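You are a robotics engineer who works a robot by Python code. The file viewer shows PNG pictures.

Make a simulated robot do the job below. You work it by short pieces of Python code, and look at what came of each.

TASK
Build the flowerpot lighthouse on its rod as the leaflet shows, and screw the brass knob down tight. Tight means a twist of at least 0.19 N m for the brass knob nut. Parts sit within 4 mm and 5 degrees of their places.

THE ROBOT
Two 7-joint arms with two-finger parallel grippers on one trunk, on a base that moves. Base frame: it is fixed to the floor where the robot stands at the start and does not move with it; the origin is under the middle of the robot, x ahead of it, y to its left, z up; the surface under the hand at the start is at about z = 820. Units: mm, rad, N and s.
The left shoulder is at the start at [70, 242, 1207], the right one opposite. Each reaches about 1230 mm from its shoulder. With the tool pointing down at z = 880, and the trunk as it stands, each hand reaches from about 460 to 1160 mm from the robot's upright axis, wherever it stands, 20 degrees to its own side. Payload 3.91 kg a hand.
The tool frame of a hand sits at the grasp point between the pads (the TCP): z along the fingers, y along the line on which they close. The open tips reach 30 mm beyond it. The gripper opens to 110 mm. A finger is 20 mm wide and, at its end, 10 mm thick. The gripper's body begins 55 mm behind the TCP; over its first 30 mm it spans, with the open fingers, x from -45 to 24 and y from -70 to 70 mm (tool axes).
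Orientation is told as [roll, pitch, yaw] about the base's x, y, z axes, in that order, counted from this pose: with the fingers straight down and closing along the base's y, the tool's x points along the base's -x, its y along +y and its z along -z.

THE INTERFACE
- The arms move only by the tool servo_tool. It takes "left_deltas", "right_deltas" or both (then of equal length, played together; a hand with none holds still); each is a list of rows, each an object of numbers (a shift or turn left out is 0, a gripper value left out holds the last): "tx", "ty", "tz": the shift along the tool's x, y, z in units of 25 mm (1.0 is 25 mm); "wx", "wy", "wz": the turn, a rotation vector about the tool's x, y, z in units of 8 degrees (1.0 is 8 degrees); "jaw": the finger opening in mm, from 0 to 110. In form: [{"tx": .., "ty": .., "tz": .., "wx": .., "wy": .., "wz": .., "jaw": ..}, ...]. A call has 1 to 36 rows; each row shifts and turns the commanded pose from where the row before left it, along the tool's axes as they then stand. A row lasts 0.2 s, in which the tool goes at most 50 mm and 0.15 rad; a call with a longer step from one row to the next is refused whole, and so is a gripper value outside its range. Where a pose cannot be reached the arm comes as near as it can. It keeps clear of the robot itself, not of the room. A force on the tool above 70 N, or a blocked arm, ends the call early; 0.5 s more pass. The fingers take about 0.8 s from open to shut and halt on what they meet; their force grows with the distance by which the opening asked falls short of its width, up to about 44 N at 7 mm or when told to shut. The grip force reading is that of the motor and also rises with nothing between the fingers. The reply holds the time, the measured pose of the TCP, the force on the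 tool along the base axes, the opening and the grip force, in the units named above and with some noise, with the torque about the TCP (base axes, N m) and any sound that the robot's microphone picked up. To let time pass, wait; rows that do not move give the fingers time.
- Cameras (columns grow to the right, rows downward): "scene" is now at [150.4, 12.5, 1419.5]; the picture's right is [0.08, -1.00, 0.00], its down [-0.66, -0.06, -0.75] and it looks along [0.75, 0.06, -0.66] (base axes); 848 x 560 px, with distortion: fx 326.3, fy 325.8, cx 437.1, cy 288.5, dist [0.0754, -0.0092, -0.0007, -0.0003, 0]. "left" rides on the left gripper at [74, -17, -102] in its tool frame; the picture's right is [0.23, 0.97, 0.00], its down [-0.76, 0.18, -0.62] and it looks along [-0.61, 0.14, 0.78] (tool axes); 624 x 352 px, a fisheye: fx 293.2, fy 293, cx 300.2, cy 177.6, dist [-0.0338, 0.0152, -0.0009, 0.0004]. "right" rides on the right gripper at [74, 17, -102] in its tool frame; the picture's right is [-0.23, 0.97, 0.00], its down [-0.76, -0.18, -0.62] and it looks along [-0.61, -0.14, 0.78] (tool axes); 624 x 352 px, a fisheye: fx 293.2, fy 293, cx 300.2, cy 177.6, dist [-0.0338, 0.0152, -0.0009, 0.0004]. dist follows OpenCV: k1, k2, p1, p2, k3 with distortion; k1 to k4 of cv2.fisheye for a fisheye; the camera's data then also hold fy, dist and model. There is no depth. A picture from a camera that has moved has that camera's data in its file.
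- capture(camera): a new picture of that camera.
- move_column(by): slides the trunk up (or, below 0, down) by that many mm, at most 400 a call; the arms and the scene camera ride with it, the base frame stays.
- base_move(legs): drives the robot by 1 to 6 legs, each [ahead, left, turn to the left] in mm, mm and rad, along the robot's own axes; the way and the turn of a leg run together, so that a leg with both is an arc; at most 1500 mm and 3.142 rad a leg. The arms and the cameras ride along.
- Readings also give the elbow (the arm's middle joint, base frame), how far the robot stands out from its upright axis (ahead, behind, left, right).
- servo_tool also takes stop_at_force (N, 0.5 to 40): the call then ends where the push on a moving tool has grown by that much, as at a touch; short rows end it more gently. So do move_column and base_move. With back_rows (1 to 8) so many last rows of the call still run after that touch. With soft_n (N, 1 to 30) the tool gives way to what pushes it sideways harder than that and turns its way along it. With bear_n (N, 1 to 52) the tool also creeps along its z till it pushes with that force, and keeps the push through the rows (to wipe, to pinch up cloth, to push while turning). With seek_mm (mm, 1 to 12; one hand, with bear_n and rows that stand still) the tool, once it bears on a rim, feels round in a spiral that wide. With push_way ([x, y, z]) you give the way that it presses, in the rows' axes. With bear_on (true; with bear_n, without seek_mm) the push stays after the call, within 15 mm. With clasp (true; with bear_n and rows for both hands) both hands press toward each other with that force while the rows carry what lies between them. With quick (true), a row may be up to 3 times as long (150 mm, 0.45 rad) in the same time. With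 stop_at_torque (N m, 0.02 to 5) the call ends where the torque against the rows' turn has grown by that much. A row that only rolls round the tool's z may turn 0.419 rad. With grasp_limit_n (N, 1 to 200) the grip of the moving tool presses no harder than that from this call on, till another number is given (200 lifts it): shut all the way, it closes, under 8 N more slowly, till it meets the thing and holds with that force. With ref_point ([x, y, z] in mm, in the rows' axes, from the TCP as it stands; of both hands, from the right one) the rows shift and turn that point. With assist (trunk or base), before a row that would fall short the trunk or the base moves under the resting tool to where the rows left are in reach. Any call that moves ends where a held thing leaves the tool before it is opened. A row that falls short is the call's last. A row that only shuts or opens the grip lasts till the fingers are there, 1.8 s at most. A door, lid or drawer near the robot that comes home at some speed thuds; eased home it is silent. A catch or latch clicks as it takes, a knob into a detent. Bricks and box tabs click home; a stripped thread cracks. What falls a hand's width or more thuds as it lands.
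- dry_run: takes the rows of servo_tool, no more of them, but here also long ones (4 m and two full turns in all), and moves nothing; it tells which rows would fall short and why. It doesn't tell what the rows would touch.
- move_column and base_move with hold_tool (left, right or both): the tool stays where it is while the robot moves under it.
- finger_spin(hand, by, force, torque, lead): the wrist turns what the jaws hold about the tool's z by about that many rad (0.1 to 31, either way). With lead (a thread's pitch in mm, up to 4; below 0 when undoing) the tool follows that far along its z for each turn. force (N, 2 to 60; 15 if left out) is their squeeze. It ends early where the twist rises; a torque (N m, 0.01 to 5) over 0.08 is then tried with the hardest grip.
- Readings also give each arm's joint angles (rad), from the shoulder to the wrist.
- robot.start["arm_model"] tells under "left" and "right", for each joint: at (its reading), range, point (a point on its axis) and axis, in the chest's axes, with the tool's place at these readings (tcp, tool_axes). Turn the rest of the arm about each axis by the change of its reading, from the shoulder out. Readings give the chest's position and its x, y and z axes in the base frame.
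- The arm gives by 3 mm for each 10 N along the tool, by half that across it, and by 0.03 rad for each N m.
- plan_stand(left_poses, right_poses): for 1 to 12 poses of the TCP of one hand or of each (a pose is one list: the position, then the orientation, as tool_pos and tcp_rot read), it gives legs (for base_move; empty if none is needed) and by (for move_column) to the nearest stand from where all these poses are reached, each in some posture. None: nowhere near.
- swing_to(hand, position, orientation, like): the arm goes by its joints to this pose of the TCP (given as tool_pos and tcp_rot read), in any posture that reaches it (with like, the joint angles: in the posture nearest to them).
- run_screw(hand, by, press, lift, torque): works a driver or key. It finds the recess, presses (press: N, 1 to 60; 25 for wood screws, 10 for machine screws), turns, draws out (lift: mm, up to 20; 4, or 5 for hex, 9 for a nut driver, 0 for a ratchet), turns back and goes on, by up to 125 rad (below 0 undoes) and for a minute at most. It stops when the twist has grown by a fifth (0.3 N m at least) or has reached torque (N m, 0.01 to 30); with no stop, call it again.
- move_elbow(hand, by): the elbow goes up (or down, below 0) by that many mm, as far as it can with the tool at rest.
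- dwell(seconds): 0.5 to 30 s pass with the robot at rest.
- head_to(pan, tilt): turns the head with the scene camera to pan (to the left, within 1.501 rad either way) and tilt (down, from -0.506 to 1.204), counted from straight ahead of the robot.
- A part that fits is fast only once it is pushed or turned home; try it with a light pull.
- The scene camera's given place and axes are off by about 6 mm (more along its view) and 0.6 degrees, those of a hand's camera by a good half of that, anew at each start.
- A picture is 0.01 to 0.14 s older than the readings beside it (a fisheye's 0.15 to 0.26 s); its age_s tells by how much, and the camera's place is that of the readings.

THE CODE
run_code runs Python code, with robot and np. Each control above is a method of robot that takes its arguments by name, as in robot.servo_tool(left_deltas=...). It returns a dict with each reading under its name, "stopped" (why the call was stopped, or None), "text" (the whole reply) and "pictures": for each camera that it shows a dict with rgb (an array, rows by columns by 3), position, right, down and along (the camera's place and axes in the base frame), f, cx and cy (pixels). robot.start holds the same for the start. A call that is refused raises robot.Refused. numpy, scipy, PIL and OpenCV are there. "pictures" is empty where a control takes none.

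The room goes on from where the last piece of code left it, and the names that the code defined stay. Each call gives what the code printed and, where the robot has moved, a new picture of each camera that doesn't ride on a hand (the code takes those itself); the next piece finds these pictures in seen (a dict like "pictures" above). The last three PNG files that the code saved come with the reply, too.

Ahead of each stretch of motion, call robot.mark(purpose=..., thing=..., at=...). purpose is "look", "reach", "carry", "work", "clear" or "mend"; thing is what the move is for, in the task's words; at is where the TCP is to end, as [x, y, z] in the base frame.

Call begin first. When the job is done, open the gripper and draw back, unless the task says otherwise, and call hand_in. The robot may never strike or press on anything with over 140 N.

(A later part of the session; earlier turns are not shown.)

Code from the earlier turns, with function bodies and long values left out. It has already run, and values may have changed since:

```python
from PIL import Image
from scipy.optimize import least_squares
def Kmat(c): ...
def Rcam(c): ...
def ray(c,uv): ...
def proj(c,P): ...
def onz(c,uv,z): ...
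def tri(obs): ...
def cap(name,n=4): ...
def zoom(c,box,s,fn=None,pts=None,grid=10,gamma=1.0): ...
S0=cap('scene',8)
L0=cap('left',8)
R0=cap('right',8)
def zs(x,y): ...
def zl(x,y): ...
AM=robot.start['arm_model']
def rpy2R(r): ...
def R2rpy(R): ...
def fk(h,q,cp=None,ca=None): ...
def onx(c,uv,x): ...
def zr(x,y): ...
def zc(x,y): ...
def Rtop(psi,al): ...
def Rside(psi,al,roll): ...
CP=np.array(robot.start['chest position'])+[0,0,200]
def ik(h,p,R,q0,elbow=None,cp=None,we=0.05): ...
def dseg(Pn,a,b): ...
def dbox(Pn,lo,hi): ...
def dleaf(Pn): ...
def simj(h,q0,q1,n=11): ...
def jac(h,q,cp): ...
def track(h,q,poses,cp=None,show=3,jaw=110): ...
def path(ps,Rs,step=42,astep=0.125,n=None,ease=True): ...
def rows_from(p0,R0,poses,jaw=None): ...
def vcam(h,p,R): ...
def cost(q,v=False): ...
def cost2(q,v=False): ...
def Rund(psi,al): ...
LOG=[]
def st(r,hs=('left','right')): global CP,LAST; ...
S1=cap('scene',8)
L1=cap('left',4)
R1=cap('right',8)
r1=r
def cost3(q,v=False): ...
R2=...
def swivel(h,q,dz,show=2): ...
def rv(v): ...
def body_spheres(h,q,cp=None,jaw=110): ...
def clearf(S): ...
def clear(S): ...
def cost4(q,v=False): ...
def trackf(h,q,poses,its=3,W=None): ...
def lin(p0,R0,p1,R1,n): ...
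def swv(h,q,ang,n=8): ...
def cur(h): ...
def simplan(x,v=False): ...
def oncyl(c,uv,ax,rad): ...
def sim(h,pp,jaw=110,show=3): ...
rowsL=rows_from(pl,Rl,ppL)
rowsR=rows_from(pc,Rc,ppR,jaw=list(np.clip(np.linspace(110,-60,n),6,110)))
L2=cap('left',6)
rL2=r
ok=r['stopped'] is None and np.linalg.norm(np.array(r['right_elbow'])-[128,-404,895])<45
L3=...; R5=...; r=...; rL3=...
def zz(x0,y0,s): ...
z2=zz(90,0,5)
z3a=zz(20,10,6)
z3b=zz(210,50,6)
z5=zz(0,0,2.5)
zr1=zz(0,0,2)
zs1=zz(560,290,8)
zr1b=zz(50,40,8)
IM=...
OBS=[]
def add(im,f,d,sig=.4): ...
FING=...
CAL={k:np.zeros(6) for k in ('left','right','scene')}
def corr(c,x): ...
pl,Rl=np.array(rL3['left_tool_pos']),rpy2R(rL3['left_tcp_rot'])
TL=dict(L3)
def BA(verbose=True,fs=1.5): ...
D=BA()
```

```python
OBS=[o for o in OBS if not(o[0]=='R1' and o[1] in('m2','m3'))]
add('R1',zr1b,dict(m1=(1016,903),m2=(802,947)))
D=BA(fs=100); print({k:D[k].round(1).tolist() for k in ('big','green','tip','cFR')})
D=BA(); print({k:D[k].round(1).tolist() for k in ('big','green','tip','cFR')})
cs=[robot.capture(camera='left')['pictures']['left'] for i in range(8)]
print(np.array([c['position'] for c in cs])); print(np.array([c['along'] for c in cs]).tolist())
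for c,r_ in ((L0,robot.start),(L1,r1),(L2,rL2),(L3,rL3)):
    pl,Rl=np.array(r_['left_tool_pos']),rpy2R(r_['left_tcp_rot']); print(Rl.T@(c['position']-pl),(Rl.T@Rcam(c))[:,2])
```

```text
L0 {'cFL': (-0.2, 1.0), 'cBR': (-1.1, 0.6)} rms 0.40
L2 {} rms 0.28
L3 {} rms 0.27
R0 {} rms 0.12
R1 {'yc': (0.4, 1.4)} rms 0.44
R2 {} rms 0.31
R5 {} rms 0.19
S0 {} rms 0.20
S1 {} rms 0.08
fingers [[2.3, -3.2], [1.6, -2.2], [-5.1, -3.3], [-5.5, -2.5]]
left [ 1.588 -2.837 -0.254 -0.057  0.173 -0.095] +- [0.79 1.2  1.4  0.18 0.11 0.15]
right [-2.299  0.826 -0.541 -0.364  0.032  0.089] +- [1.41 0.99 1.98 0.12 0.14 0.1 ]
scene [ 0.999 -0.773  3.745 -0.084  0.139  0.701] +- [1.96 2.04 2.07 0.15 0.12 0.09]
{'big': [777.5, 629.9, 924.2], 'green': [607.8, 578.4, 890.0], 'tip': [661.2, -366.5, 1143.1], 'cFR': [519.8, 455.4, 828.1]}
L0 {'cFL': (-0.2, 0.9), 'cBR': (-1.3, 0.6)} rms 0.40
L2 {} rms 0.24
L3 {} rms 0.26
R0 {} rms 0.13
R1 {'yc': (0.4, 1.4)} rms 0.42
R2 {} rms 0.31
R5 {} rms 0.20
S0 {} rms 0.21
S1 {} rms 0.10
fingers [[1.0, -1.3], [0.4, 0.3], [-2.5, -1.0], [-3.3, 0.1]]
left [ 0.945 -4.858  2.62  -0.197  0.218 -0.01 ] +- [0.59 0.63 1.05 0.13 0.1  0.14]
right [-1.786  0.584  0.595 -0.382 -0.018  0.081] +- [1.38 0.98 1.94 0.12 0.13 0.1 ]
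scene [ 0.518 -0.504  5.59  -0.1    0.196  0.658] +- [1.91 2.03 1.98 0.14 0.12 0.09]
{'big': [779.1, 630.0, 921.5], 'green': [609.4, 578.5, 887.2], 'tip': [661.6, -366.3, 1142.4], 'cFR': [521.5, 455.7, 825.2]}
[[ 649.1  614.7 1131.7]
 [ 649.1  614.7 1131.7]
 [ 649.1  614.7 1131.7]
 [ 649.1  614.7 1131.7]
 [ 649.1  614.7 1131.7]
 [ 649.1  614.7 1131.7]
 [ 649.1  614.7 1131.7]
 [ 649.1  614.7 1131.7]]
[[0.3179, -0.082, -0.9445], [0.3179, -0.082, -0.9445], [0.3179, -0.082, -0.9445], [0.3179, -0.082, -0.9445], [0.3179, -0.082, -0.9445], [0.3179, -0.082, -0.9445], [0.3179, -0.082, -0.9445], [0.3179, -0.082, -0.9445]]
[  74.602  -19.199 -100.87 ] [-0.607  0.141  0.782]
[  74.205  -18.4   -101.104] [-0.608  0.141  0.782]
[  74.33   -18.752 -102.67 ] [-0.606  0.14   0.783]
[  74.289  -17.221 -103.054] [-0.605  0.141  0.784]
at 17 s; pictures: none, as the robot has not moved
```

```python
r=robot.dwell(seconds=0.5); st(r,['left'])
c=robot.capture(camera='left')['pictures']['left']; print(c['position'],c['along'].tolist(),c['right'].tolist())
pl,Rl=cur('left'); print(Rl.T@(c['position']-pl),Rl.T@Rcam(c))
c=robot.capture(camera='right')['pictures']['right']; pr,Rr=cur('right'); print(c['position'],R5['position'],Rr.T@(c['position']-pr))
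for x in LOG: print(x['robot x, y, heading'],x['chest position'],x['chest axes'][2])
def CC(name,c): return corr(c,CAL[name])
def circ(ctr,rad,n=60,axis=None):
    a=np.linspace(0,2*np.pi,n,endpoint=False); Pn=np.c_[rad*np.cos(a),rad*np.sin(a),np.zeros(n)]
    if axis is not None: Pn=Pn@axis.T
    return Pn+np.array(ctr)
def radius_at(c,uv,ctr): return np.linalg.norm(onz(c,uv,ctr[2])[:2]-ctr[:2])
c3=CC('left',L3);c0=CC('left',L0);c2=CC('left',L2)
print('big top r',[round(radius_at(c3,z3b(*u),D['big']),1) for u in [(440,113),(702,340),(460,557),(188,320)]],'hole',[round(radius_at(c3,z3b(*u),D['big']),1) for u in [(412,318),(488,324)]])
print('big rim r',[round(radius_at(c3,z3b(*u),np.r_[D['big'][:2],832]),1) for u in [(81,530),(380,848),(677,560)]])
print('white top r',[round(radius_at(c3,z3a(*u),D['white']),1) for u in [(530,466),(642,580),(440,800),(330,680)]],'hole',[round(radius_at(c3,z3a(*u),D['white']),1) for u in [(452,635),(506,615)]])
print('white rim r',[round(radius_at(c0,zl(*u),np.r_[D['white'][:2],830]),1) for u in [(962,590),(1100,477),(1198,550)]])
print('small top r',[round(radius_at(c2,z2(*u),D['small']),1) for u in [(1130,456),(1184,520),(1080,617),(1025,550)]])
print('small rim r',[round(radius_at(c2,z2(*u),np.r_[D['small'][:2],830]),1) for u in [(1020,310),(870,450),(950,567)]])
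print('green r',[round(radius_at(c2,z2(*u),D['green']),1) for u in [(424,140),(538,128),(478,190),(482,80)]],'hole',[round(radius_at(c2,z2(*u),D['green']),1) for u in [(449,138),(509,133)]])
print('lantern r',[round(radius_at(c0,zl(*u),D['lantern']),1) for u in [(1053,355),(980,428),(918,365),(990,291)]])
for z in (838,842,846): print('saucer r',z,[round(radius_at(c2,z2(*u),np.r_[D['saucer'][:2],z]),1) for u in [(447,470),(768,425),(630,301),(580,599)]])
for z in (828,831,834): print('roof r',z,[round(radius_at(c3,z3a(*u),np.r_[D['roof'][:2],z]),1) for u in [(900,390),(1174,380),(1060,269),(1020,497)]])
```

```text
t 17.5 stopped: None chest [5.9, 3.4, 1407.3]
left p [693.5, 605.8, 1012.2] hd 11.8 al 35.0 ytilt 0.13 F [-0.5, 0.5, -0.3] T [-0.02, 0.0, -0.01] w 109.7 0.1 
   el [125.4, 775.8, 1321.6] q [0.288, 1.438, -0.77, 1.97, 0.178, -0.681, -1.707]
  >> ['left_mean force: [0.37, -0.17, 0.31]', 'right_mean force: [0.49, -0.2, -0.28]', 'stops so far: 1']
[ 649.   614.7 1132.1] [0.3183, -0.0822, -0.9444] [0.3262, -0.9259, 0.1905]
[  74.341  -17.636 -102.946] [[ 0.227 -0.763 -0.605]
 [ 0.974  0.176  0.144]
 [-0.003 -0.622  0.783]]
[ 473.8 -571.3 1151.3] [ 473.7 -571.3 1150.9] [ 74.86   18.269 -99.858]
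[0.4, 1.2, -0.002] [11.1, 5.2, 1403.2] [0.0083, 0.0036, 1.0]
[0.3, 1.2, -0.002] [9.8, 5.1, 1407.3] [0.0074, 0.0041, 1.0]
[0.4, 1.2, -0.002] [11.2, 4.4, 1406.7] [0.0078, 0.0029, 1.0]
[0.4, 1.2, -0.002] [11.3, 4.6, 1408.0] [0.0076, 0.0035, 1.0]
[0.4, 1.2, -0.002] [6.7, 3.2, 1407.8] [0.005, 0.0027, 1.0]
[0.4, 1.2, -0.002] [6.1, 3.5, 1407.3] [0.004, 0.0024, 1.0]
[0.4, 1.2, -0.002] [5.9, 3.4, 1407.3] [0.0039, 0.0024, 1.0]
big top r [np.float64(36.8), np.float64(36.7), np.float64(34.9), np.float64(35.3)] hole [np.float64(4.7), np.float64(6.0)]
big rim r [np.float64(54.9), np.float64(53.2), np.float64(57.6)]
white top r [np.float64(32.3), np.float64(30.7), np.float64(26.7), np.float64(28.4)] hole [np.float64(4.8), np.float64(6.8)]
white rim r [np.float64(47.7), np.float64(47.7), np.float64(49.7)]
small top r [np.float64(22.4), np.float64(24.3), np.float64(25.2), np.float64(22.3)]
small rim r [np.float64(39.0), np.float64(40.2), np.float64(44.1)]
green r [np.float64(11.7), np.float64(10.5), np.float64(11.7), np.float64(10.6)] hole [np.float64(6.9), np.float64(4.8)]
lantern r [np.float64(21.4), np.float64(20.8), np.float64(21.3), np.float64(22.9)]
saucer r 838 [np.float64(41.0), np.float64(42.7), np.float64(37.1), np.float64(46.0)]
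saucer r 842 [np.float64(41.3), np.float64(41.3), np.float64(38.4), np.float64(43.8)]
saucer r 846 [np.float64(41.7), np.float64(40.0), np.float64(39.8), np.float64(41.6)]
roof r 828 [np.float64(30.9), np.float64(29.7), np.float64(37.5), np.float64(22.5)]
roof r 831 [np.float64(29.7), np.float64(29.7), np.float64(35.0), np.float64(24.4)]
roof r 834 [np.float64(28.6), np.float64(29.8), np.float64(32.6), np.float64(26.2)]
at 18 s; pictures: scene
```

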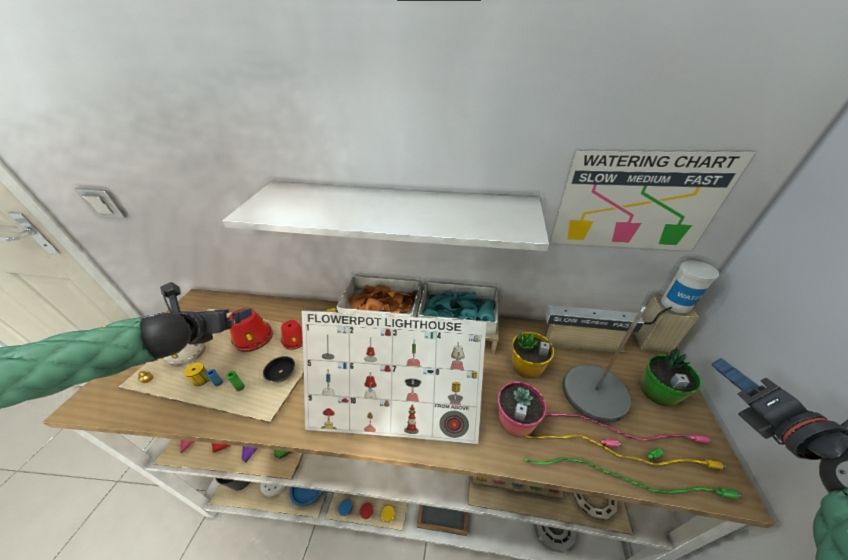

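```python
from scipy.ndimage import map_coordinates, gaussian_filter1d
def edges(c,uv,nrm,rng=2.5):
    s=np.arange(-rng-1,rng+1.01,.2); X=uv[:,None,:]+s[None,:,None]*nrm[:,None,:]
    if '_f' not in c: c['_f']=c['rgb'].astype(float)
    pr=np.stack([map_coordinates(c['_f'][...,k],[X[...,1],X[...,0]],order=1,mode='nearest') for k in range(3)],-1)
    g=np.linalg.norm(gaussian_filter1d(pr,2.5,axis=1,order=1),axis=-1)*5
    gw=g*np.exp(-.5*(s/(rng*1.0))**2); gw[:,:5]=0; gw[:,-5:]=0
    i=gw.argmax(1); off=np.zeros(len(uv)); ok=np.zeros(len(uv),bool); gs=np.zeros(len(uv))
    for j in range(len(uv)):
        k=i[j]
        for _ in range(6):
            if 1<k<len(s)-2 and g[j,k+1]>g[j,k]: k+=1
            elif 1<k<len(s)-2 and g[j,k-1]>g[j,k]: k-=1
        a,b,d=g[j,k-1:k+2] if 0<k<len(s)-1 else (1,0,1)
        ok[j]=b>=a and b>=d and (a-2*b+d)<0
        if ok[j]: off[j]=s[k]+.2*.5*(a-d)/(a-2*b+d); gs[j]=b
    H,W=c['rgb'].shape[:2]; ok&=(uv[:,0]>3)&(uv[:,0]<W-4)&(uv[:,1]>3)&(uv[:,1]<H-4)
    return off,ok,gs
def efit(model,x0,cams,prior=None,rngs=(4,2.5,1.5,1.5),gmin=3,verbose=True,mask=None):
    """model(x,cam)-> list of polylines (N x 3)"""
    x=np.array(x0,float)
    for rng in rngs:
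        data=[]
        for ci,c in enumerate(cams):
            for li,Pn in enumerate(model(x,c)):
                uv=proj(c,Pn); t=np.gradient(uv,axis=0); t/=np.linalg.norm(t,axis=1)[:,None]+1e-9; n=np.c_[t[:,1],-t[:,0]]
                off,ok,gs=edges(c,uv,n,rng); ok&=gs>gmin
                if mask is not None: ok&=mask(c,uv)
                data.append((ci,li,ok,(uv+off[:,None]*n)[ok],n[ok],np.minimum(1,gs[ok]/12)))
        def f(x):
            M=[model(x,c) for c in cams]
            res=[(((proj(cams[ci],M[ci][li][ok])-e)*n).sum(1))*w/.3 for ci,li,ok,e,n,w in data if ok.any()]
            if prior is not None: res.append((x-np.array(x0))/np.array(prior))
            return np.concatenate(res)
        s=least_squares(f,x,loss='cauchy',f_scale=1.5,x_scale='jac'); x=s.x
    sd=np.sqrt(np.diag(np.linalg.pinv(s.jac.T@s.jac)))
    if verbose: print('  fit',x.round(2),'+-',sd.round(2),'n',len(s.fun),'med %.2f px'%(np.median(np.abs(s.fun))*.3))
    efit.data=data
    return x
def mosaic(ims,fn,w=1600):
    x=y=0;h=0;pos=[]
    for im in ims:
        if x+im.width>w and x>0: x=0;y+=h;h=0
        pos.append((x,y));x+=im.width;h=max(h,im.height)
    M=Image.new('RGB',(min(w,max(p[0]+i.width for p,i in zip(pos,ims))),y+h))
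    for p,im in zip(pos,ims): M.paste(im,p)
    M.save(fn)
def overlay(c,lines,size=390,pad=8,gamma=1.0):
    uv=np.concatenate([proj(c,l) for l in lines]); lo=np.floor(uv.min(0)-pad).astype(int); hi=np.ceil(uv.max(0)+pad).astype(int)
    return zoom(c,(int(lo[0]),int(lo[1]),int(hi[0]),int(hi[1])),size/max(hi-lo),pts=uv,grid=0,gamma=gamma)
c0,c2,c3=[CC('left',c) for c in (L0,L2,L3)]; s0=CC('scene',S0); r1c=CC('right',R1)
ring=lambda x,c:[circ(x[:3],x[3],48)]
PT={};ims=[]
for k,rad,cams in [('big',36,[c0,c2,c3]),('white',29.5,[c0,c3]),('small',23.5,[c0,c2]),('green',11,[c0,c2]),('blue',11,[c0,s0]),('lantern',21.5,[c0,s0])]:
    print(k); PT[k]=efit(ring,[*D[k],rad],cams,prior=[3,3,3,2],rngs=(2.5,1.5,1.5)); ims+=[overlay(c,ring(PT[k],c),310) for c in cams]
print('saucer'); PT['saucer']=efit(ring,[*D['saucer'][:2],845,41],[c0,c2],prior=[3,3,3,2]); ims+=[overlay(c,ring(PT['saucer'],c),310) for c in (c0,c2)]
mosaic(ims,'a.png')
```

```text
big
  fit [780.66 629.8  919.98  36.19] +- [0.27 0.08 0.38 0.08] n 130 med 0.26 px
white
  fit [720.19 802.16 888.7   31.07] +- [0.23 0.52 0.65 0.09] n 100 med 0.20 px
small
  fit [776.16 501.17 894.42  23.13] +- [0.3  0.13 0.37 0.07] n 100 med 0.22 px
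green
  fit [608.93 578.12 888.99  11.09] +- [0.09 0.07 0.32 0.05] n 100 med 0.22 px
blue
  fit [620.69 642.06 873.45  11.03] +- [0.16 0.21 0.31 0.07] n 100 med 0.18 px
lantern
  fit [629.52 693.05 872.89  20.76] +- [0.16 0.24 0.29 0.08] n 100 med 0.13 px
saucer
  fit [661.35 493.72 848.48  40.41] +- [0.15 0.11 0.36 0.07] n 97 med 0.18 px
at 18 s; pictures: a.png
```

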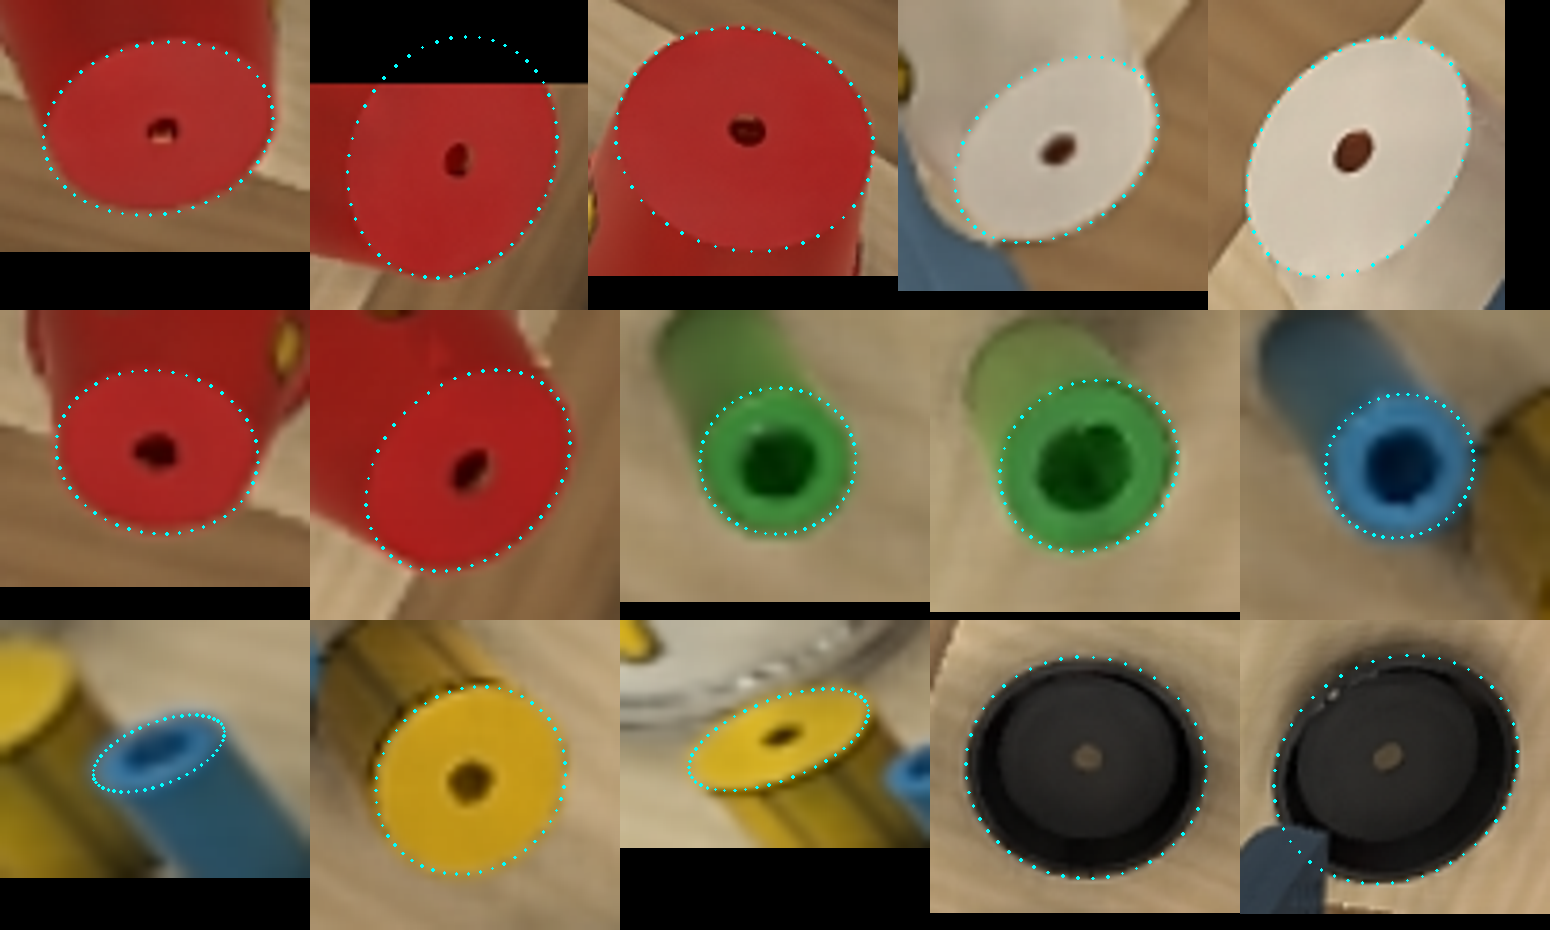

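```python
Mn=np.array([[.228,-.763,-.606],[.974,.178,.142],[0,-.622,.783]]); u_,s_,vt_=np.linalg.svd(Mn); Mn=u_@vt_
MOUNT={'left':(np.array([74.2,-17.3,-102.2]),Mn),'right':(np.array([74.2,17.3,-102.2]),np.diag([1,-1,1.])@Mn@np.diag([-1,1,1.]))}
def toolpose(h,c=None):
    if c is None: c=robot.capture(camera=h)['pictures'][h]
    R=Rcam(c)@MOUNT[h][1].T; return c['position']-R@MOUNT[h][0],R
def hdal(R):
    z=R[:,2];y=R[:,1]; return np.round([np.degrees(np.arctan2(y[0],-y[1])),np.degrees(np.arctan2(-z[2],R[2,0])),np.degrees(np.arcsin(y[2]))],2)
def plan(h,wps,jaw=None,step=42,astep=.125,n=None,ease=True,simjaw=110,show=0,start=None):
    p,R=toolpose(h) if start is None else start
    pp=path([p]+[w[0] for w in wps],[R]+[R if w[1] is None else w[1] for w in wps],step=step,astep=astep,n=n,ease=ease)
    if callable(jaw): jaw=[jaw(i,len(pp),pp[i][0]) for i in range(len(pp))]
    rows=rows_from(p,R,pp,jaw); plan.Q=sim(h,pp,jaw=simjaw,show=show); plan.pp=pp
    return rows
def run(h,rows,**kw):
    for i in range(0,len(rows),36):
        r=robot.servo_tool(**{h+'_deltas':rows[i:i+36]},**kw)
        if r['stopped']: break
    st(r,[h]); p,R=toolpose(h); print('   cam-derived',p.round(1),hdal(R)); return r
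def mark(purpose,thing,at): robot.mark(purpose=purpose,thing=thing,at=[float(round(x)) for x in at])
print(toolpose('left')[0],hdal(toolpose('left')[1]))
Rg=Rtop(12,35); G=np.array([780.2,629.9,902.]); T=G-5*Rg[:,2]
rows=plan('left',[(T-Rg[:,2]*35+[0,0,18],Rg),(T,Rg)],step=28)
mark('reach','big red flowerpot',T)
r=run('left',rows)
L4=cap('left',6); c4=CC('left',L4)
x=efit(ring,PT['big'],[c4],prior=[3,3,3,.1]); zoom(c4,(0,0,624,352),2.5,'a.png',pts=proj(c4,ring(x,c4)[0]),grid=20)
```

```text
[ 693.021  605.746 1012.803] [11.78 34.95  0.22]
left min clear [rod leaf wall shelf table pink] [840. 141. 892. 123.  53. 622.] limit margin [1.44 1.14 1.75 0.56 2.68 1.34 1.13]
t 19.3 stopped: None chest [5.1, 2.9, 1406.8]
left p [778.8, 630.1, 904.3] hd 12.3 al 34.9 ytilt -0.20 F [-0.3, -0.7, -0.5] T [0.03, -0.02, 0.03] w 109.7 0.0 
   el [177.9, 734.0, 1205.1] q [0.38, 1.183, -0.819, 1.648, 0.162, -0.579, -1.871]
  >> ["left joints allow a turn about the tool's z of: [2.094, -6.283]", 'stops so far: 1']
   cam-derived [778.5 628.8 903.6] [12.19 35.04 -0.22]
  fit [782.89 628.34 916.21  36.18] +- [0.13 0.04 0.3  0.1 ] n 50 med 0.14 px
at 19 s; pictures: scene, a.png
```

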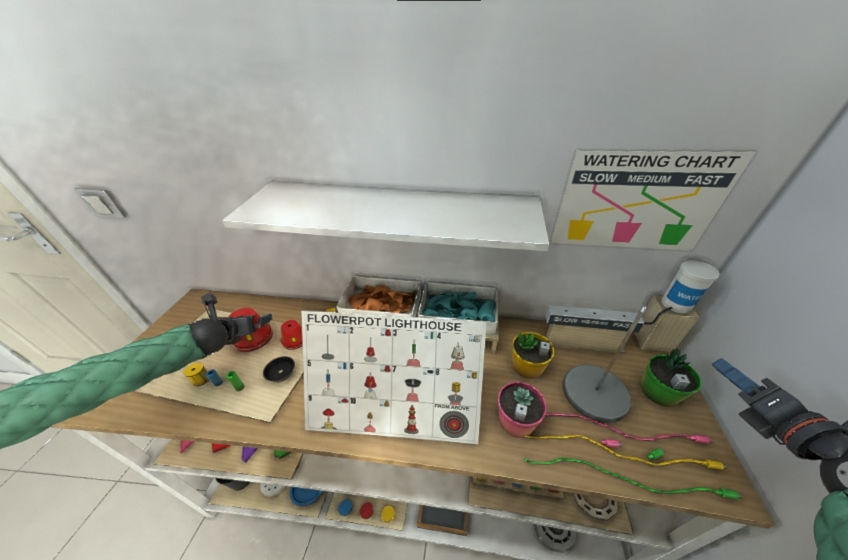

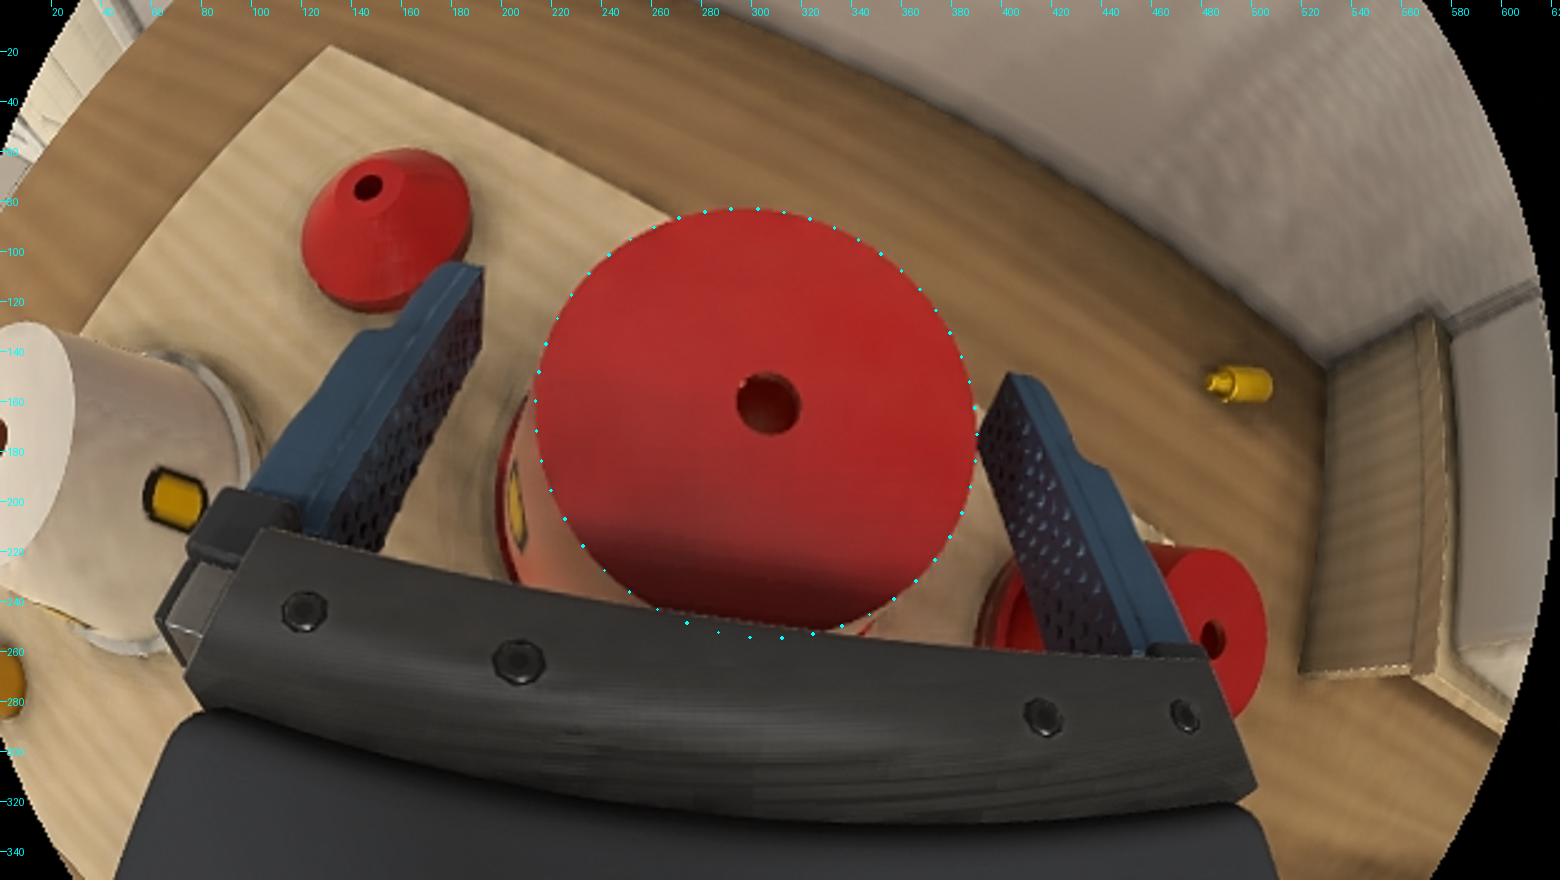

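```python
r=run('left',[{'jaw':60.}],grasp_limit_n=25)
L5=cap('left',6)
mosaic([zoom(L4,(110,10,200,130),6),zoom(L4,(460,130,530,290),5),zoom(L4,(0,120,100,230),5),zoom(L4,(280,135,335,185),9)],'a.png')
zoom(L5,(0,0,624,352),2.5,'b.png',grid=20)
```

```text
t 21.1 stopped: None chest [5.2, 3.1, 1406.8]
left p [779.6, 631.1, 904.1] hd 12.2 al 35.2 ytilt 0.07 F [-0.9, 0.8, 0.1] T [0.0, 0.02, 0.01] w 85.8 21.1 
   el [180.5, 731.1, 1205.8] q [0.382, 1.185, -0.82, 1.644, 0.168, -0.576, -1.871]
  >> ['left_mean force: [0.08, 0.05, 0.1]', 'right_mean force: [-0.16, 0.08, -0.16]', "left joints allow a turn about the tool's z of: [2.094, -6.283]", 'stops so far: 1']
   cam-derived [777.3 630.5 901.7] [12.11 35.25  0.07]
at 21 s; pictures: scene, a.png, b.png
```

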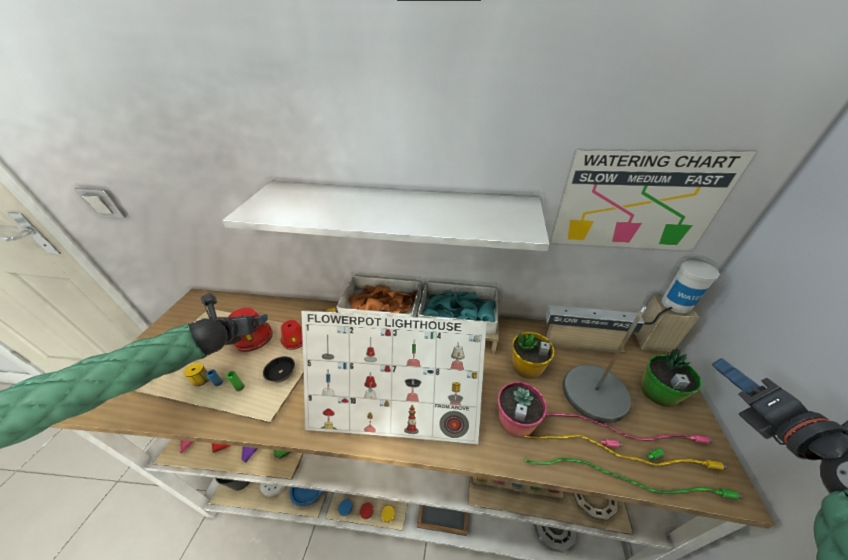

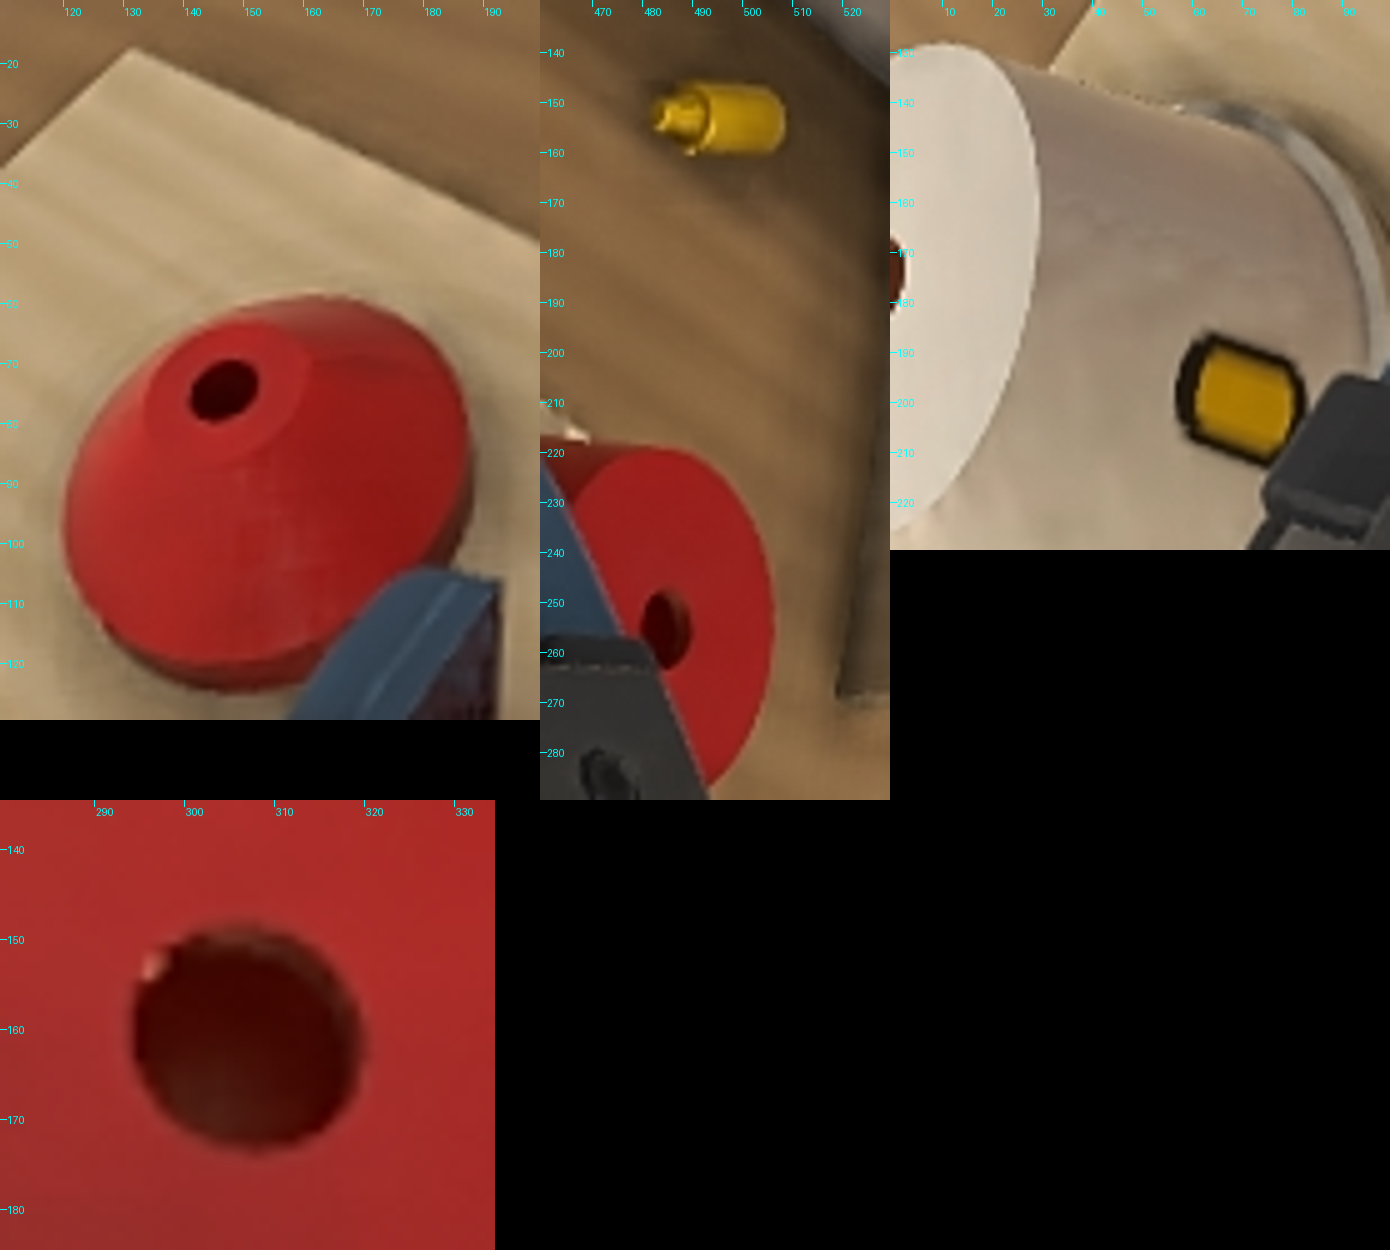

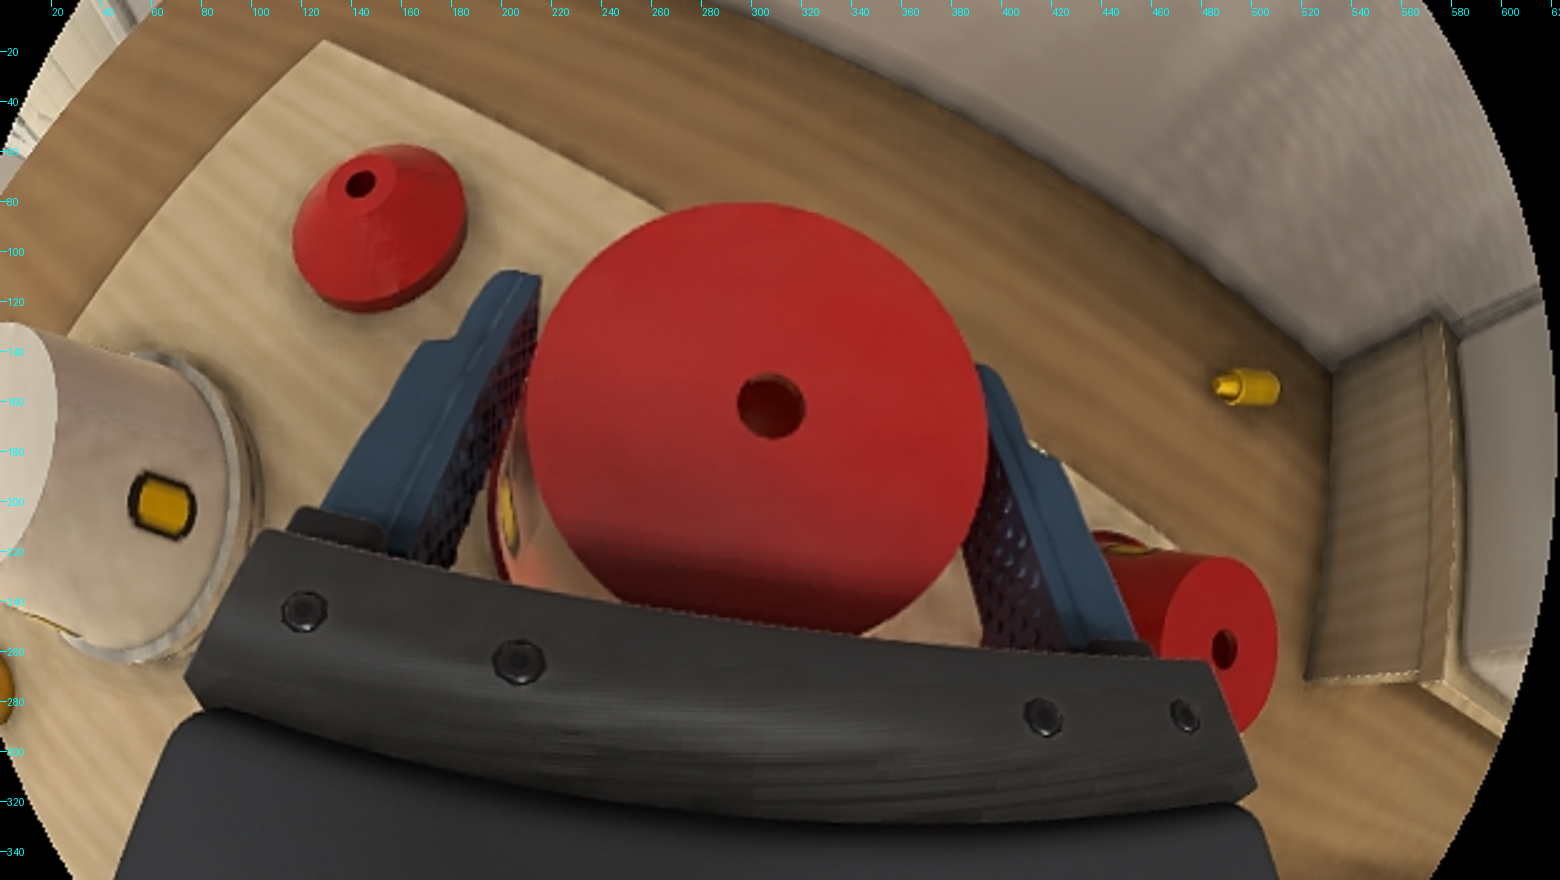

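```python
for c in (L3,L4,L5): print(toolpose('left',c)[0],hdal(toolpose('left',c)[1]),c['age_s'])
for i in range(3):
    c=robot.capture(camera='left'); print(c.get('clock'),[k for k in c if k!='pictures']); c=c['pictures']['left']; print(toolpose('left',c)[0],c['age_s'],np.abs(c['rgb'].astype(float)-L5['rgb']).mean())
c5=CC('left',L5)
x=efit(ring,[*PT['big'][:3],36.18],[c5],prior=[30,30,30,.01],rngs=(6,4,2,1.5))
x=efit(ring,[*PT['big'][:3],36.18],[c4],prior=[30,30,30,.01],rngs=(6,4,2,1.5))
for c,uv in ((c4,(147,74.5)),(c5,(143.7,73))): print(proj(c,D['roof']),uv)
for c,uv in ((c4,(484.8,255.3)),(c5,(489.3,259))): print(proj(c,D['small']),uv)
for c,uv in ((c4,(131.7,17.5)),(c5,(129,15.7))): print(proj(c,D['cBL']),uv)
```

```text
[ 693.064  605.763 1012.381] [11.71 34.96  0.18] 0.243
[778.497 628.806 903.603] [12.19 35.04 -0.22] 0.217
[777.298 630.468 901.744] [12.11 35.25  0.07] 0.232
None ['stopped', 'text', 'taken']
[777.298 630.468 901.744] 0.232 5.920729227369852
None ['stopped', 'text', 'taken']
[777.298 630.468 901.744] 0.232 4.39833126942502
None ['stopped', 'text', 'taken']
[777.298 630.468 901.744] 0.232 5.234605672105672
  fit [779.55 630.01 919.26  36.18] +- [0.05 0.03 0.07 0.01] n 46 med 0.07 px
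  fit [782.9  628.34 916.19  36.18] +- [0.05 0.03 0.08 0.01] n 50 med 0.11 px
[142.337  72.198] (147, 74.5)
[143.606  69.335] (143.7, 73)
[486.634 260.943] (484.8, 255.3)
[489.826 259.248] (489.3, 259)
[128.892  14.711] (131.7, 17.5)
[129.482  11.921] (129, 15.7)
at 21 s; pictures: none, as the robot has not moved
```

```python
IM['L4']=('left',L4);IM['L5']=('left',L5)
add('L4',None,dict(roof=(147,74.3),small=(484.8,254.8),cBL=(131.5,17.4),big=(307,160.6),whiteB=(70,199.2),noz=(495,153)))
add('L5',z5,dict(roof=(360,183),small=(1225,649),cBL=(324,40),big=(771,405),whiteB=(162,505),noz=(1247,387)))
add('L0',zl,dict(whiteB=(1021,643)));add('S0',zs,dict(whiteB=(603,356)))
ESIG={'L2':[1.5,1.5,1.5,.4,.4,.4],'L3':[1.5,1.5,1.5,.3,.3,.3],'L4':[3,3,3,.2,.2,.2],'R2':[1,1,1,.2,.2,.2],'R5':[1.5,1.5,1.5,.2,.2,.2]}
EE={}
def BA(verbose=True,fs=1.5):
    names=sorted({o[1] for o in OBS}); names=[n for n in names if sum(o[1]==n for o in OBS)>1]; ims=sorted(IM)
    X0=np.array([tri([(corr(IM[o[0]][1],CAL[IM[o[0]][0]]),o[2]) for o in OBS if o[1]==n])[0] for n in names])
    by={i:[o for o in OBS if o[0]==i and o[1] in names] for i in ims}
    ES=np.array([ESIG.get(i,[.7,.7,.7,.1,.1,.1]) for i in ims])
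    def f(x,v=False):
        C=dict(zip(('left','right','scene'),x[:18].reshape(3,6))); E=x[18:18+6*len(ims)].reshape(-1,6); X=x[18+6*len(ims):].reshape(-1,3); D=dict(zip(names,X))
        res=[C['left']/[2.5,2.5,3,.3,.3,.3],C['right']/[2.5,2.5,3,.3,.3,.3],C['scene']/[4,4,8,.5,.5,.5],(E/ES).ravel()]
        for j,i in enumerate(ims):
            if not by[i]: continue
            c=corr(IM[i][1],C[IM[i][0]]+E[j]); e=proj(c,np.array([D[o[1]] for o in by[i]]))-np.array([o[2] for o in by[i]])
            if v: EE[i]=E[j]; print(i,E[j].round(2),{o[1]:tuple(a.round(1).tolist()) for o,a in zip(by[i],e) if np.abs(a).max()>.7},'rms %.2f'%np.sqrt((e**2).mean()))
            res.append((e/np.array([o[3] for o in by[i]])[:,None]).ravel())
        e=proj(corr(TL,C['left']),np.array([a for a,b in FING],float))-np.array([b for a,b in FING]); res.append(e.ravel()/fs)
        if v: print('fingers',e.round(1).tolist())
        zc_=np.array([D[k][2] for k in ('cFL','cFR','cBL','cBR')]); res.append((zc_-zc_.mean())/.5); res.append((D['tip'][:2]-D['foot'][:2])/1.)
        return (C,D) if v else np.concatenate(res)
    s=least_squares(f,np.r_[CAL['left'],CAL['right'],CAL['scene'],np.zeros(6*len(ims)),X0.ravel()],loss='soft_l1',f_scale=2)
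    C,D=f(s.x,True); sd=np.sqrt(np.diag(np.linalg.inv(s.jac.T@s.jac)))
    for j,k in enumerate(C): print(k,C[k],'+-',sd[6*j:6*j+6].round(2))
    CAL.update(C); return D
TL['position']=MOUNT['left'][0]; TL['right'],TL['down'],TL['along']=Mn.T
D=BA(); print({k:D[k].round(1).tolist() for k in D})
def held(pp,dz,rad):
    S=[]
    for p,R in pp:
        c=circ(p+5*R[:,2]-[0,0,dz],rad,16); S.append(clearf(np.c_[c,np.zeros(16)]))
    print('held part min clear',np.min(S,0).round())
p,R=toolpose('left')
W=[(p+[-4,0,50],R),((680,560,1110),Rtop(0,35)),((640,400,1225),Rtop(-25,35)),((640,100,1255),Rtop(-40,35)),((642,-240,1258),Rtop(-35,35))]
rows=plan('left',W,step=46,show=3,simjaw=86); held(plan.pp,79,57); print(len(rows)); print(robot.dry_run(left_deltas=rows)['text'])
Q=plan.Q; ppd=lin(np.array([642,-240,1258.]),Rtop(-35,35),np.array([658,-364,1250.]),Rtop(-35,35),3)+lin(np.array([658,-364,1250.]),Rtop(-35,35),np.array([658,-364,924.]),Rtop(-35,35),6)
SR=body_spheres('right',np.array(LAST['right_joint angles']),jaw=6)
for q in trackf('left',Q[-1],[(a-[10,5,-6],b) for a,b in ppd]):
    S=body_spheres('left',q,jaw=86); print(fk('left',q,CP)[2][3].round(),q.round(2),clearf(S).round(),(np.linalg.norm(S[:,None,:3]-SR[None,:,:3],axis=2)-S[:,None,3]-SR[None,:,3]).min().round())
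```

```text
L0 [ 0.43  0.03 -0.17 -0.03  0.05  0.02] {} rms 0.22
L2 [ 0.12 -1.26  2.12  0.17  0.14 -0.03] {} rms 0.15
L3 [-0.47 -0.01 -0.39 -0.28  0.3  -1.08] {} rms 0.13
L4 [-1.98  1.23 -4.45 -0.21  0.09  0.1 ] {} rms 0.18
L5 [ 0.4   0.01 -0.06  0.08 -0.06  0.02] {} rms 0.17
R0 [-0.19 -0.6  -0.25  0.08 -0.09  0.04] {} rms 0.10
R1 [-0.    0.59  0.31 -0.08  0.06 -0.01] {'yc': (0.4, 1.2)} rms 0.39
R2 [ 0.02 -0.01 -0.01 -0.07  0.06 -0.05] {} rms 0.26
R5 [ 0.09  0.22  0.19 -0.08  0.02 -0.03] {} rms 0.15
S0 [ 0.03 -0.02  0.08 -0.02  0.01  0.01] {} rms 0.14
S1 [ 0.03 -0.01 -0.04  0.01 -0.    0.01] {} rms 0.08
fingers [[0.5, -0.9], [0.1, 1.0], [-0.8, -0.8], [-1.7, 0.5]]
left [ 0.758 -4.769  3.442 -0.124  0.092  0.037] +- [0.57 0.66 1.09 0.17 0.13 0.15]
right [-2.183  0.546  1.73  -0.33  -0.033  0.046] +- [1.55 1.1  2.14 0.14 0.15 0.12]
scene [ 2.112 -0.986  6.792 -0.172  0.112  0.59 ] +- [2.07 2.09 2.3  0.16 0.13 0.13]
{'big': [779.5, 630.3, 919.5], 'bigA': [741.7, 606.3, 874.1], 'blue': [621.6, 642.9, 871.1], 'cBL': [894.7, 838.1, 823.3], 'cBR': [818.4, 404.7, 823.4], 'cFL': [600.3, 890.4, 823.2], 'cFR': [522.4, 455.8, 823.5], 'foot': [662.1, -366.2, 842.5], 'gc': [657.3, -531.6, 924.5], 'green': [609.9, 578.4, 885.6], 'lTR': [655.1, -57.7, 1080.8], 'lantern': [630.2, 693.1, 871.0], 'm1': [830.2, -296.4, 957.9], 'm2': [825.2, -371.0, 958.9], 'm3': [820.3, -445.4, 959.2], 'noz': [889.9, 459.9, 847.4], 'pc': [543.3, -147.0, 920.9], 'roof': [824.2, 756.2, 851.7], 'saucer': [663.1, 493.7, 829.1], 'small': [779.8, 500.8, 888.6], 'smallA': [753.4, 485.9, 857.8], 'smallB': [765.4, 527.2, 856.5], 'tip': [661.7, -365.8, 1142.2], 'white': [712.3, 789.5, 901.9], 'whiteA': [676.9, 780.1, 864.8], 'whiteB': [721.5, 754.2, 864.7], 'yc': [729.9, -229.8, 924.1]}
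0 [777. 630. 918.] [ 171.  737. 1215.] [ 0.39  1.21 -0.82  1.67  0.19 -0.59 -1.87] [841. 165. 893. 177.  66. 636.]
3 [ 736.  611. 1029.] [ 137.  769. 1306.] [ 0.41  1.39 -0.81  1.9   0.31 -0.64 -1.88] [855. 146. 899.  90. 177. 633.]
6 [ 672.  545. 1129.] [  94.  783. 1406.] [ 0.41  1.59 -0.79  2.15  0.45 -0.56 -1.97] [830. 120. 901.  91. 277. 611.]
9 [ 643.  441. 1210.] [  91.  783. 1421.] [ 0.45  1.61 -0.66  2.3   0.83 -0.54 -2.37] [740.  99. 901.  59. 359. 546.]
12 [ 640.  308. 1240.] [ 167.  762. 1299.] [ 0.55  1.34 -0.59  2.37  1.02 -0.79 -2.67] [613. 129. 898.  48. 388. 454.]
15 [ 640.  173. 1252.] [ 291.  683. 1189.] [ 0.71  1.   -0.69  2.4   0.9  -1.09 -2.63] [482. 142. 782.  45. 293. 370.]
18 [ 640.   36. 1256.] [ 404.  559. 1128.] [ 0.83  0.68 -0.84  2.38  0.69 -1.31 -2.52] [351. 145. 645.  45. 213. 313.]
21 [ 641. -100. 1257.] [ 480.  416. 1106.] [ 0.9   0.39 -0.99  2.27  0.49 -1.48 -2.4 ] [221.  78. 508.  45. 190. 302.]
24 [ 642. -224. 1258.] [ 515.  290. 1109.] [ 0.95  0.15 -1.09  2.11  0.35 -1.55 -2.32] [118.  42. 384.  45. 193. 280.]
25 [ 642. -240. 1258.] [ 517.  274. 1111.] [ 0.96  0.12 -1.1   2.08  0.33 -1.55 -2.32] [108.  41. 368.  49. 195. 272.]
left min clear [rod leaf wall shelf table pink] [108.  41. 368.  45.  66. 272.] limit margin [1.54 0.52 1.46 0.11 1.85 0.45 0.33]
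held part min clear [ 67.  43. 371.  64.  10. 245.]
26
every row is in reach
[ 522.  234. 1117.] [ 0.98  0.05 -1.12  2.    0.32 -1.54 -2.31] [ 85.  40. 325.  70. 201. 253.] 191.0
[ 524.  198. 1123.] [ 0.99 -0.02 -1.15  1.92  0.29 -1.52 -2.3 ] [ 77.  41. 284. 101. 207. 234.] 166.0
[ 524.  163. 1131.] [ 1.   -0.08 -1.16  1.83  0.27 -1.5  -2.29] [ 84.  45. 243. 119. 215. 219.] 144.0
[ 509.  176. 1104.] [ 0.95 -0.06 -1.21  1.82  0.22 -1.44 -2.28] [ 44.  45. 243. 115. 188. 194.] 107.0
[ 494.  188. 1080.] [ 0.9  -0.03 -1.25  1.79  0.17 -1.37 -2.26] [ 34.  47. 243. 122. 164. 165.] 81.0
[ 477.  198. 1059.] [ 0.85 -0.01 -1.29  1.76  0.12 -1.3  -2.24] [ 34.  50. 243. 144. 143. 135.] 70.0
[ 461.  205. 1039.] [ 0.8  -0.   -1.33  1.71  0.07 -1.22 -2.22] [ 21.  55. 243. 161. 123. 102.] 69.0
[ 444.  210. 1022.] [ 0.76  0.01 -1.36  1.65  0.01 -1.14 -2.19] [ 21.  61. 243. 186. 106.  66.] 88.0
[ 428.  211. 1006.] [ 0.72  0.01 -1.39  1.58 -0.04 -1.07 -2.16] [ 21.  48. 243. 221.  74.  32.] 113.0
at 21 s; pictures: scene
```

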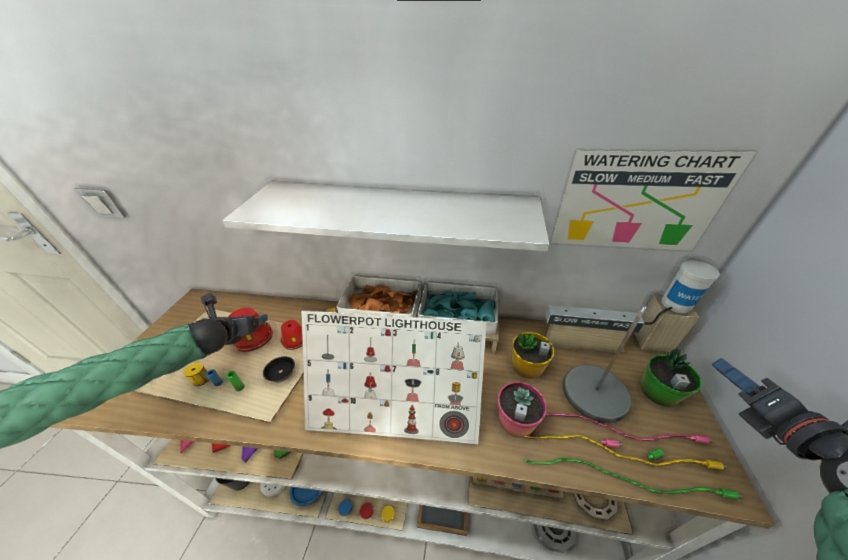

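```python
qL=np.array(LAST['left_joint angles']); OFF=np.array([10,5,-6.])
def cyc(q,W,psi,p0R,v=False):
    pp=path([p0R[0]]+[w[0] for w in W],[p0R[1]]+[w[1] for w in W],step=46)
    Rr=Rtop(psi,35)
    pp2=lin(np.array(W[-1][0],float),W[-1][1],np.array([658,-364,1250.]),Rr,3)+lin(np.array([658,-364,1250.]),Rr,np.array([658,-364,924.]),Rr,6)
    Q=trackf('left',q,[(a-OFF,b) for a,b in pp+pp2]); M=[];dR=[]
    for q in Q:
        S=body_spheres('left',q,jaw=86); M.append(clearf(S)); dR.append((np.linalg.norm(S[:,None,:3]-SR[None,:,:3],axis=2)-S[:,None,3]-SR[None,:,3]).min())
    rg=np.array(AM['left']['range'])
    print(' el top',fk('left',Q[-7],CP)[2][3].round(),'low',fk('left',Q[-1],CP)[2][3].round(),np.min(M,0).round(),'right',round(min(dR)),np.minimum(Q-rg[:,0],rg[:,1]-Q).min(0).round(2))
    return Q
for up in (0,100,180):
    q=qL if up==0 else swv('left',qL,-up)[-1]; print('up',up,fk('left',q,CP)[2][3].round())
    for psi,pm_ in ((-35,-40),(-22,-25),(-22,-45)):
        W=[(p+[-4,0,50],R),((680,560,1110),Rtop(0,35)),((640,400,1225),Rtop(pm_*.6,35)),((640,100,1255),Rtop(pm_,35)),((642,-240,1258),Rtop(psi,35))]
        print(psi,pm_,end='');cyc(q,W,psi,(p,R))
```

```text
up 0 [ 174.  732. 1205.]
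-35 -40 el top [ 528.  165. 1136.] low [ 432.  212. 1009.] [ 21.  39. 243.  44.  67.  33.] right 69 [1.55 0.32 1.17 0.11 1.86 0.45 0.35]
-22 -25 el top [ 530.  140. 1149.] low [ 446.  186. 1026.] [ 22.  39. 241.  53.  67.  37.] right 50 [1.55 0.28 1.1  0.07 2.1  0.29 0.65]
-22 -45 el top [ 522.  134. 1136.] low [ 435.  184. 1016.] [ 22.  40. 241.  42.  67.  34.] right 50 [1.55 0.27 1.13 0.13 1.74 0.28 0.2 ]
up 100 [ 224.  746. 1288.]
-35 -40 el top [ 591.  208. 1280.] low [ 521.  215. 1116.] [ 21.  37. 243.  44.  67.  37.] right 69 [1.64 0.41 0.86 0.11 1.91 0.61 0.49]
-22 -25 el top [ 591.  177. 1294.] low [ 530.  179. 1137.] [ 22.  43. 241.  53.  67.  48.] right 50 [1.62 0.35 0.8  0.06 2.14 0.41 0.8 ]
-22 -45 el top [ 586.  174. 1273.] low [ 521.  183. 1120.] [ 22.  42. 241.  42.  67.  48.] right 50 [1.66 0.35 0.84 0.13 1.77 0.39 0.33]
up 180 [ 272.  739. 1351.]
-35 -40 el top [ 603.  205. 1457.] low [ 578.  172. 1246.] [ 21.  45. 243.  44.  67.  37.] right 69 [1.06 0.34 0.35 0.11 1.94 0.83 0.55]
-22 -25 el top [ 597.  167. 1480.] low [ 578.  123. 1278.] [ 22.  63. 241.  53.  67.  48.] right 50 [1.05 0.24 0.35 0.06 2.16 0.64 0.81]
-22 -45 el top [ 602.  175. 1435.] low [ 572.  141. 1244.] [ 22.  54. 241.  42.  67.  48.] right 50 [1.06 0.28 0.35 0.13 1.82 0.58 0.4 ]
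at 21 s; pictures: none, as the robot has not moved
```

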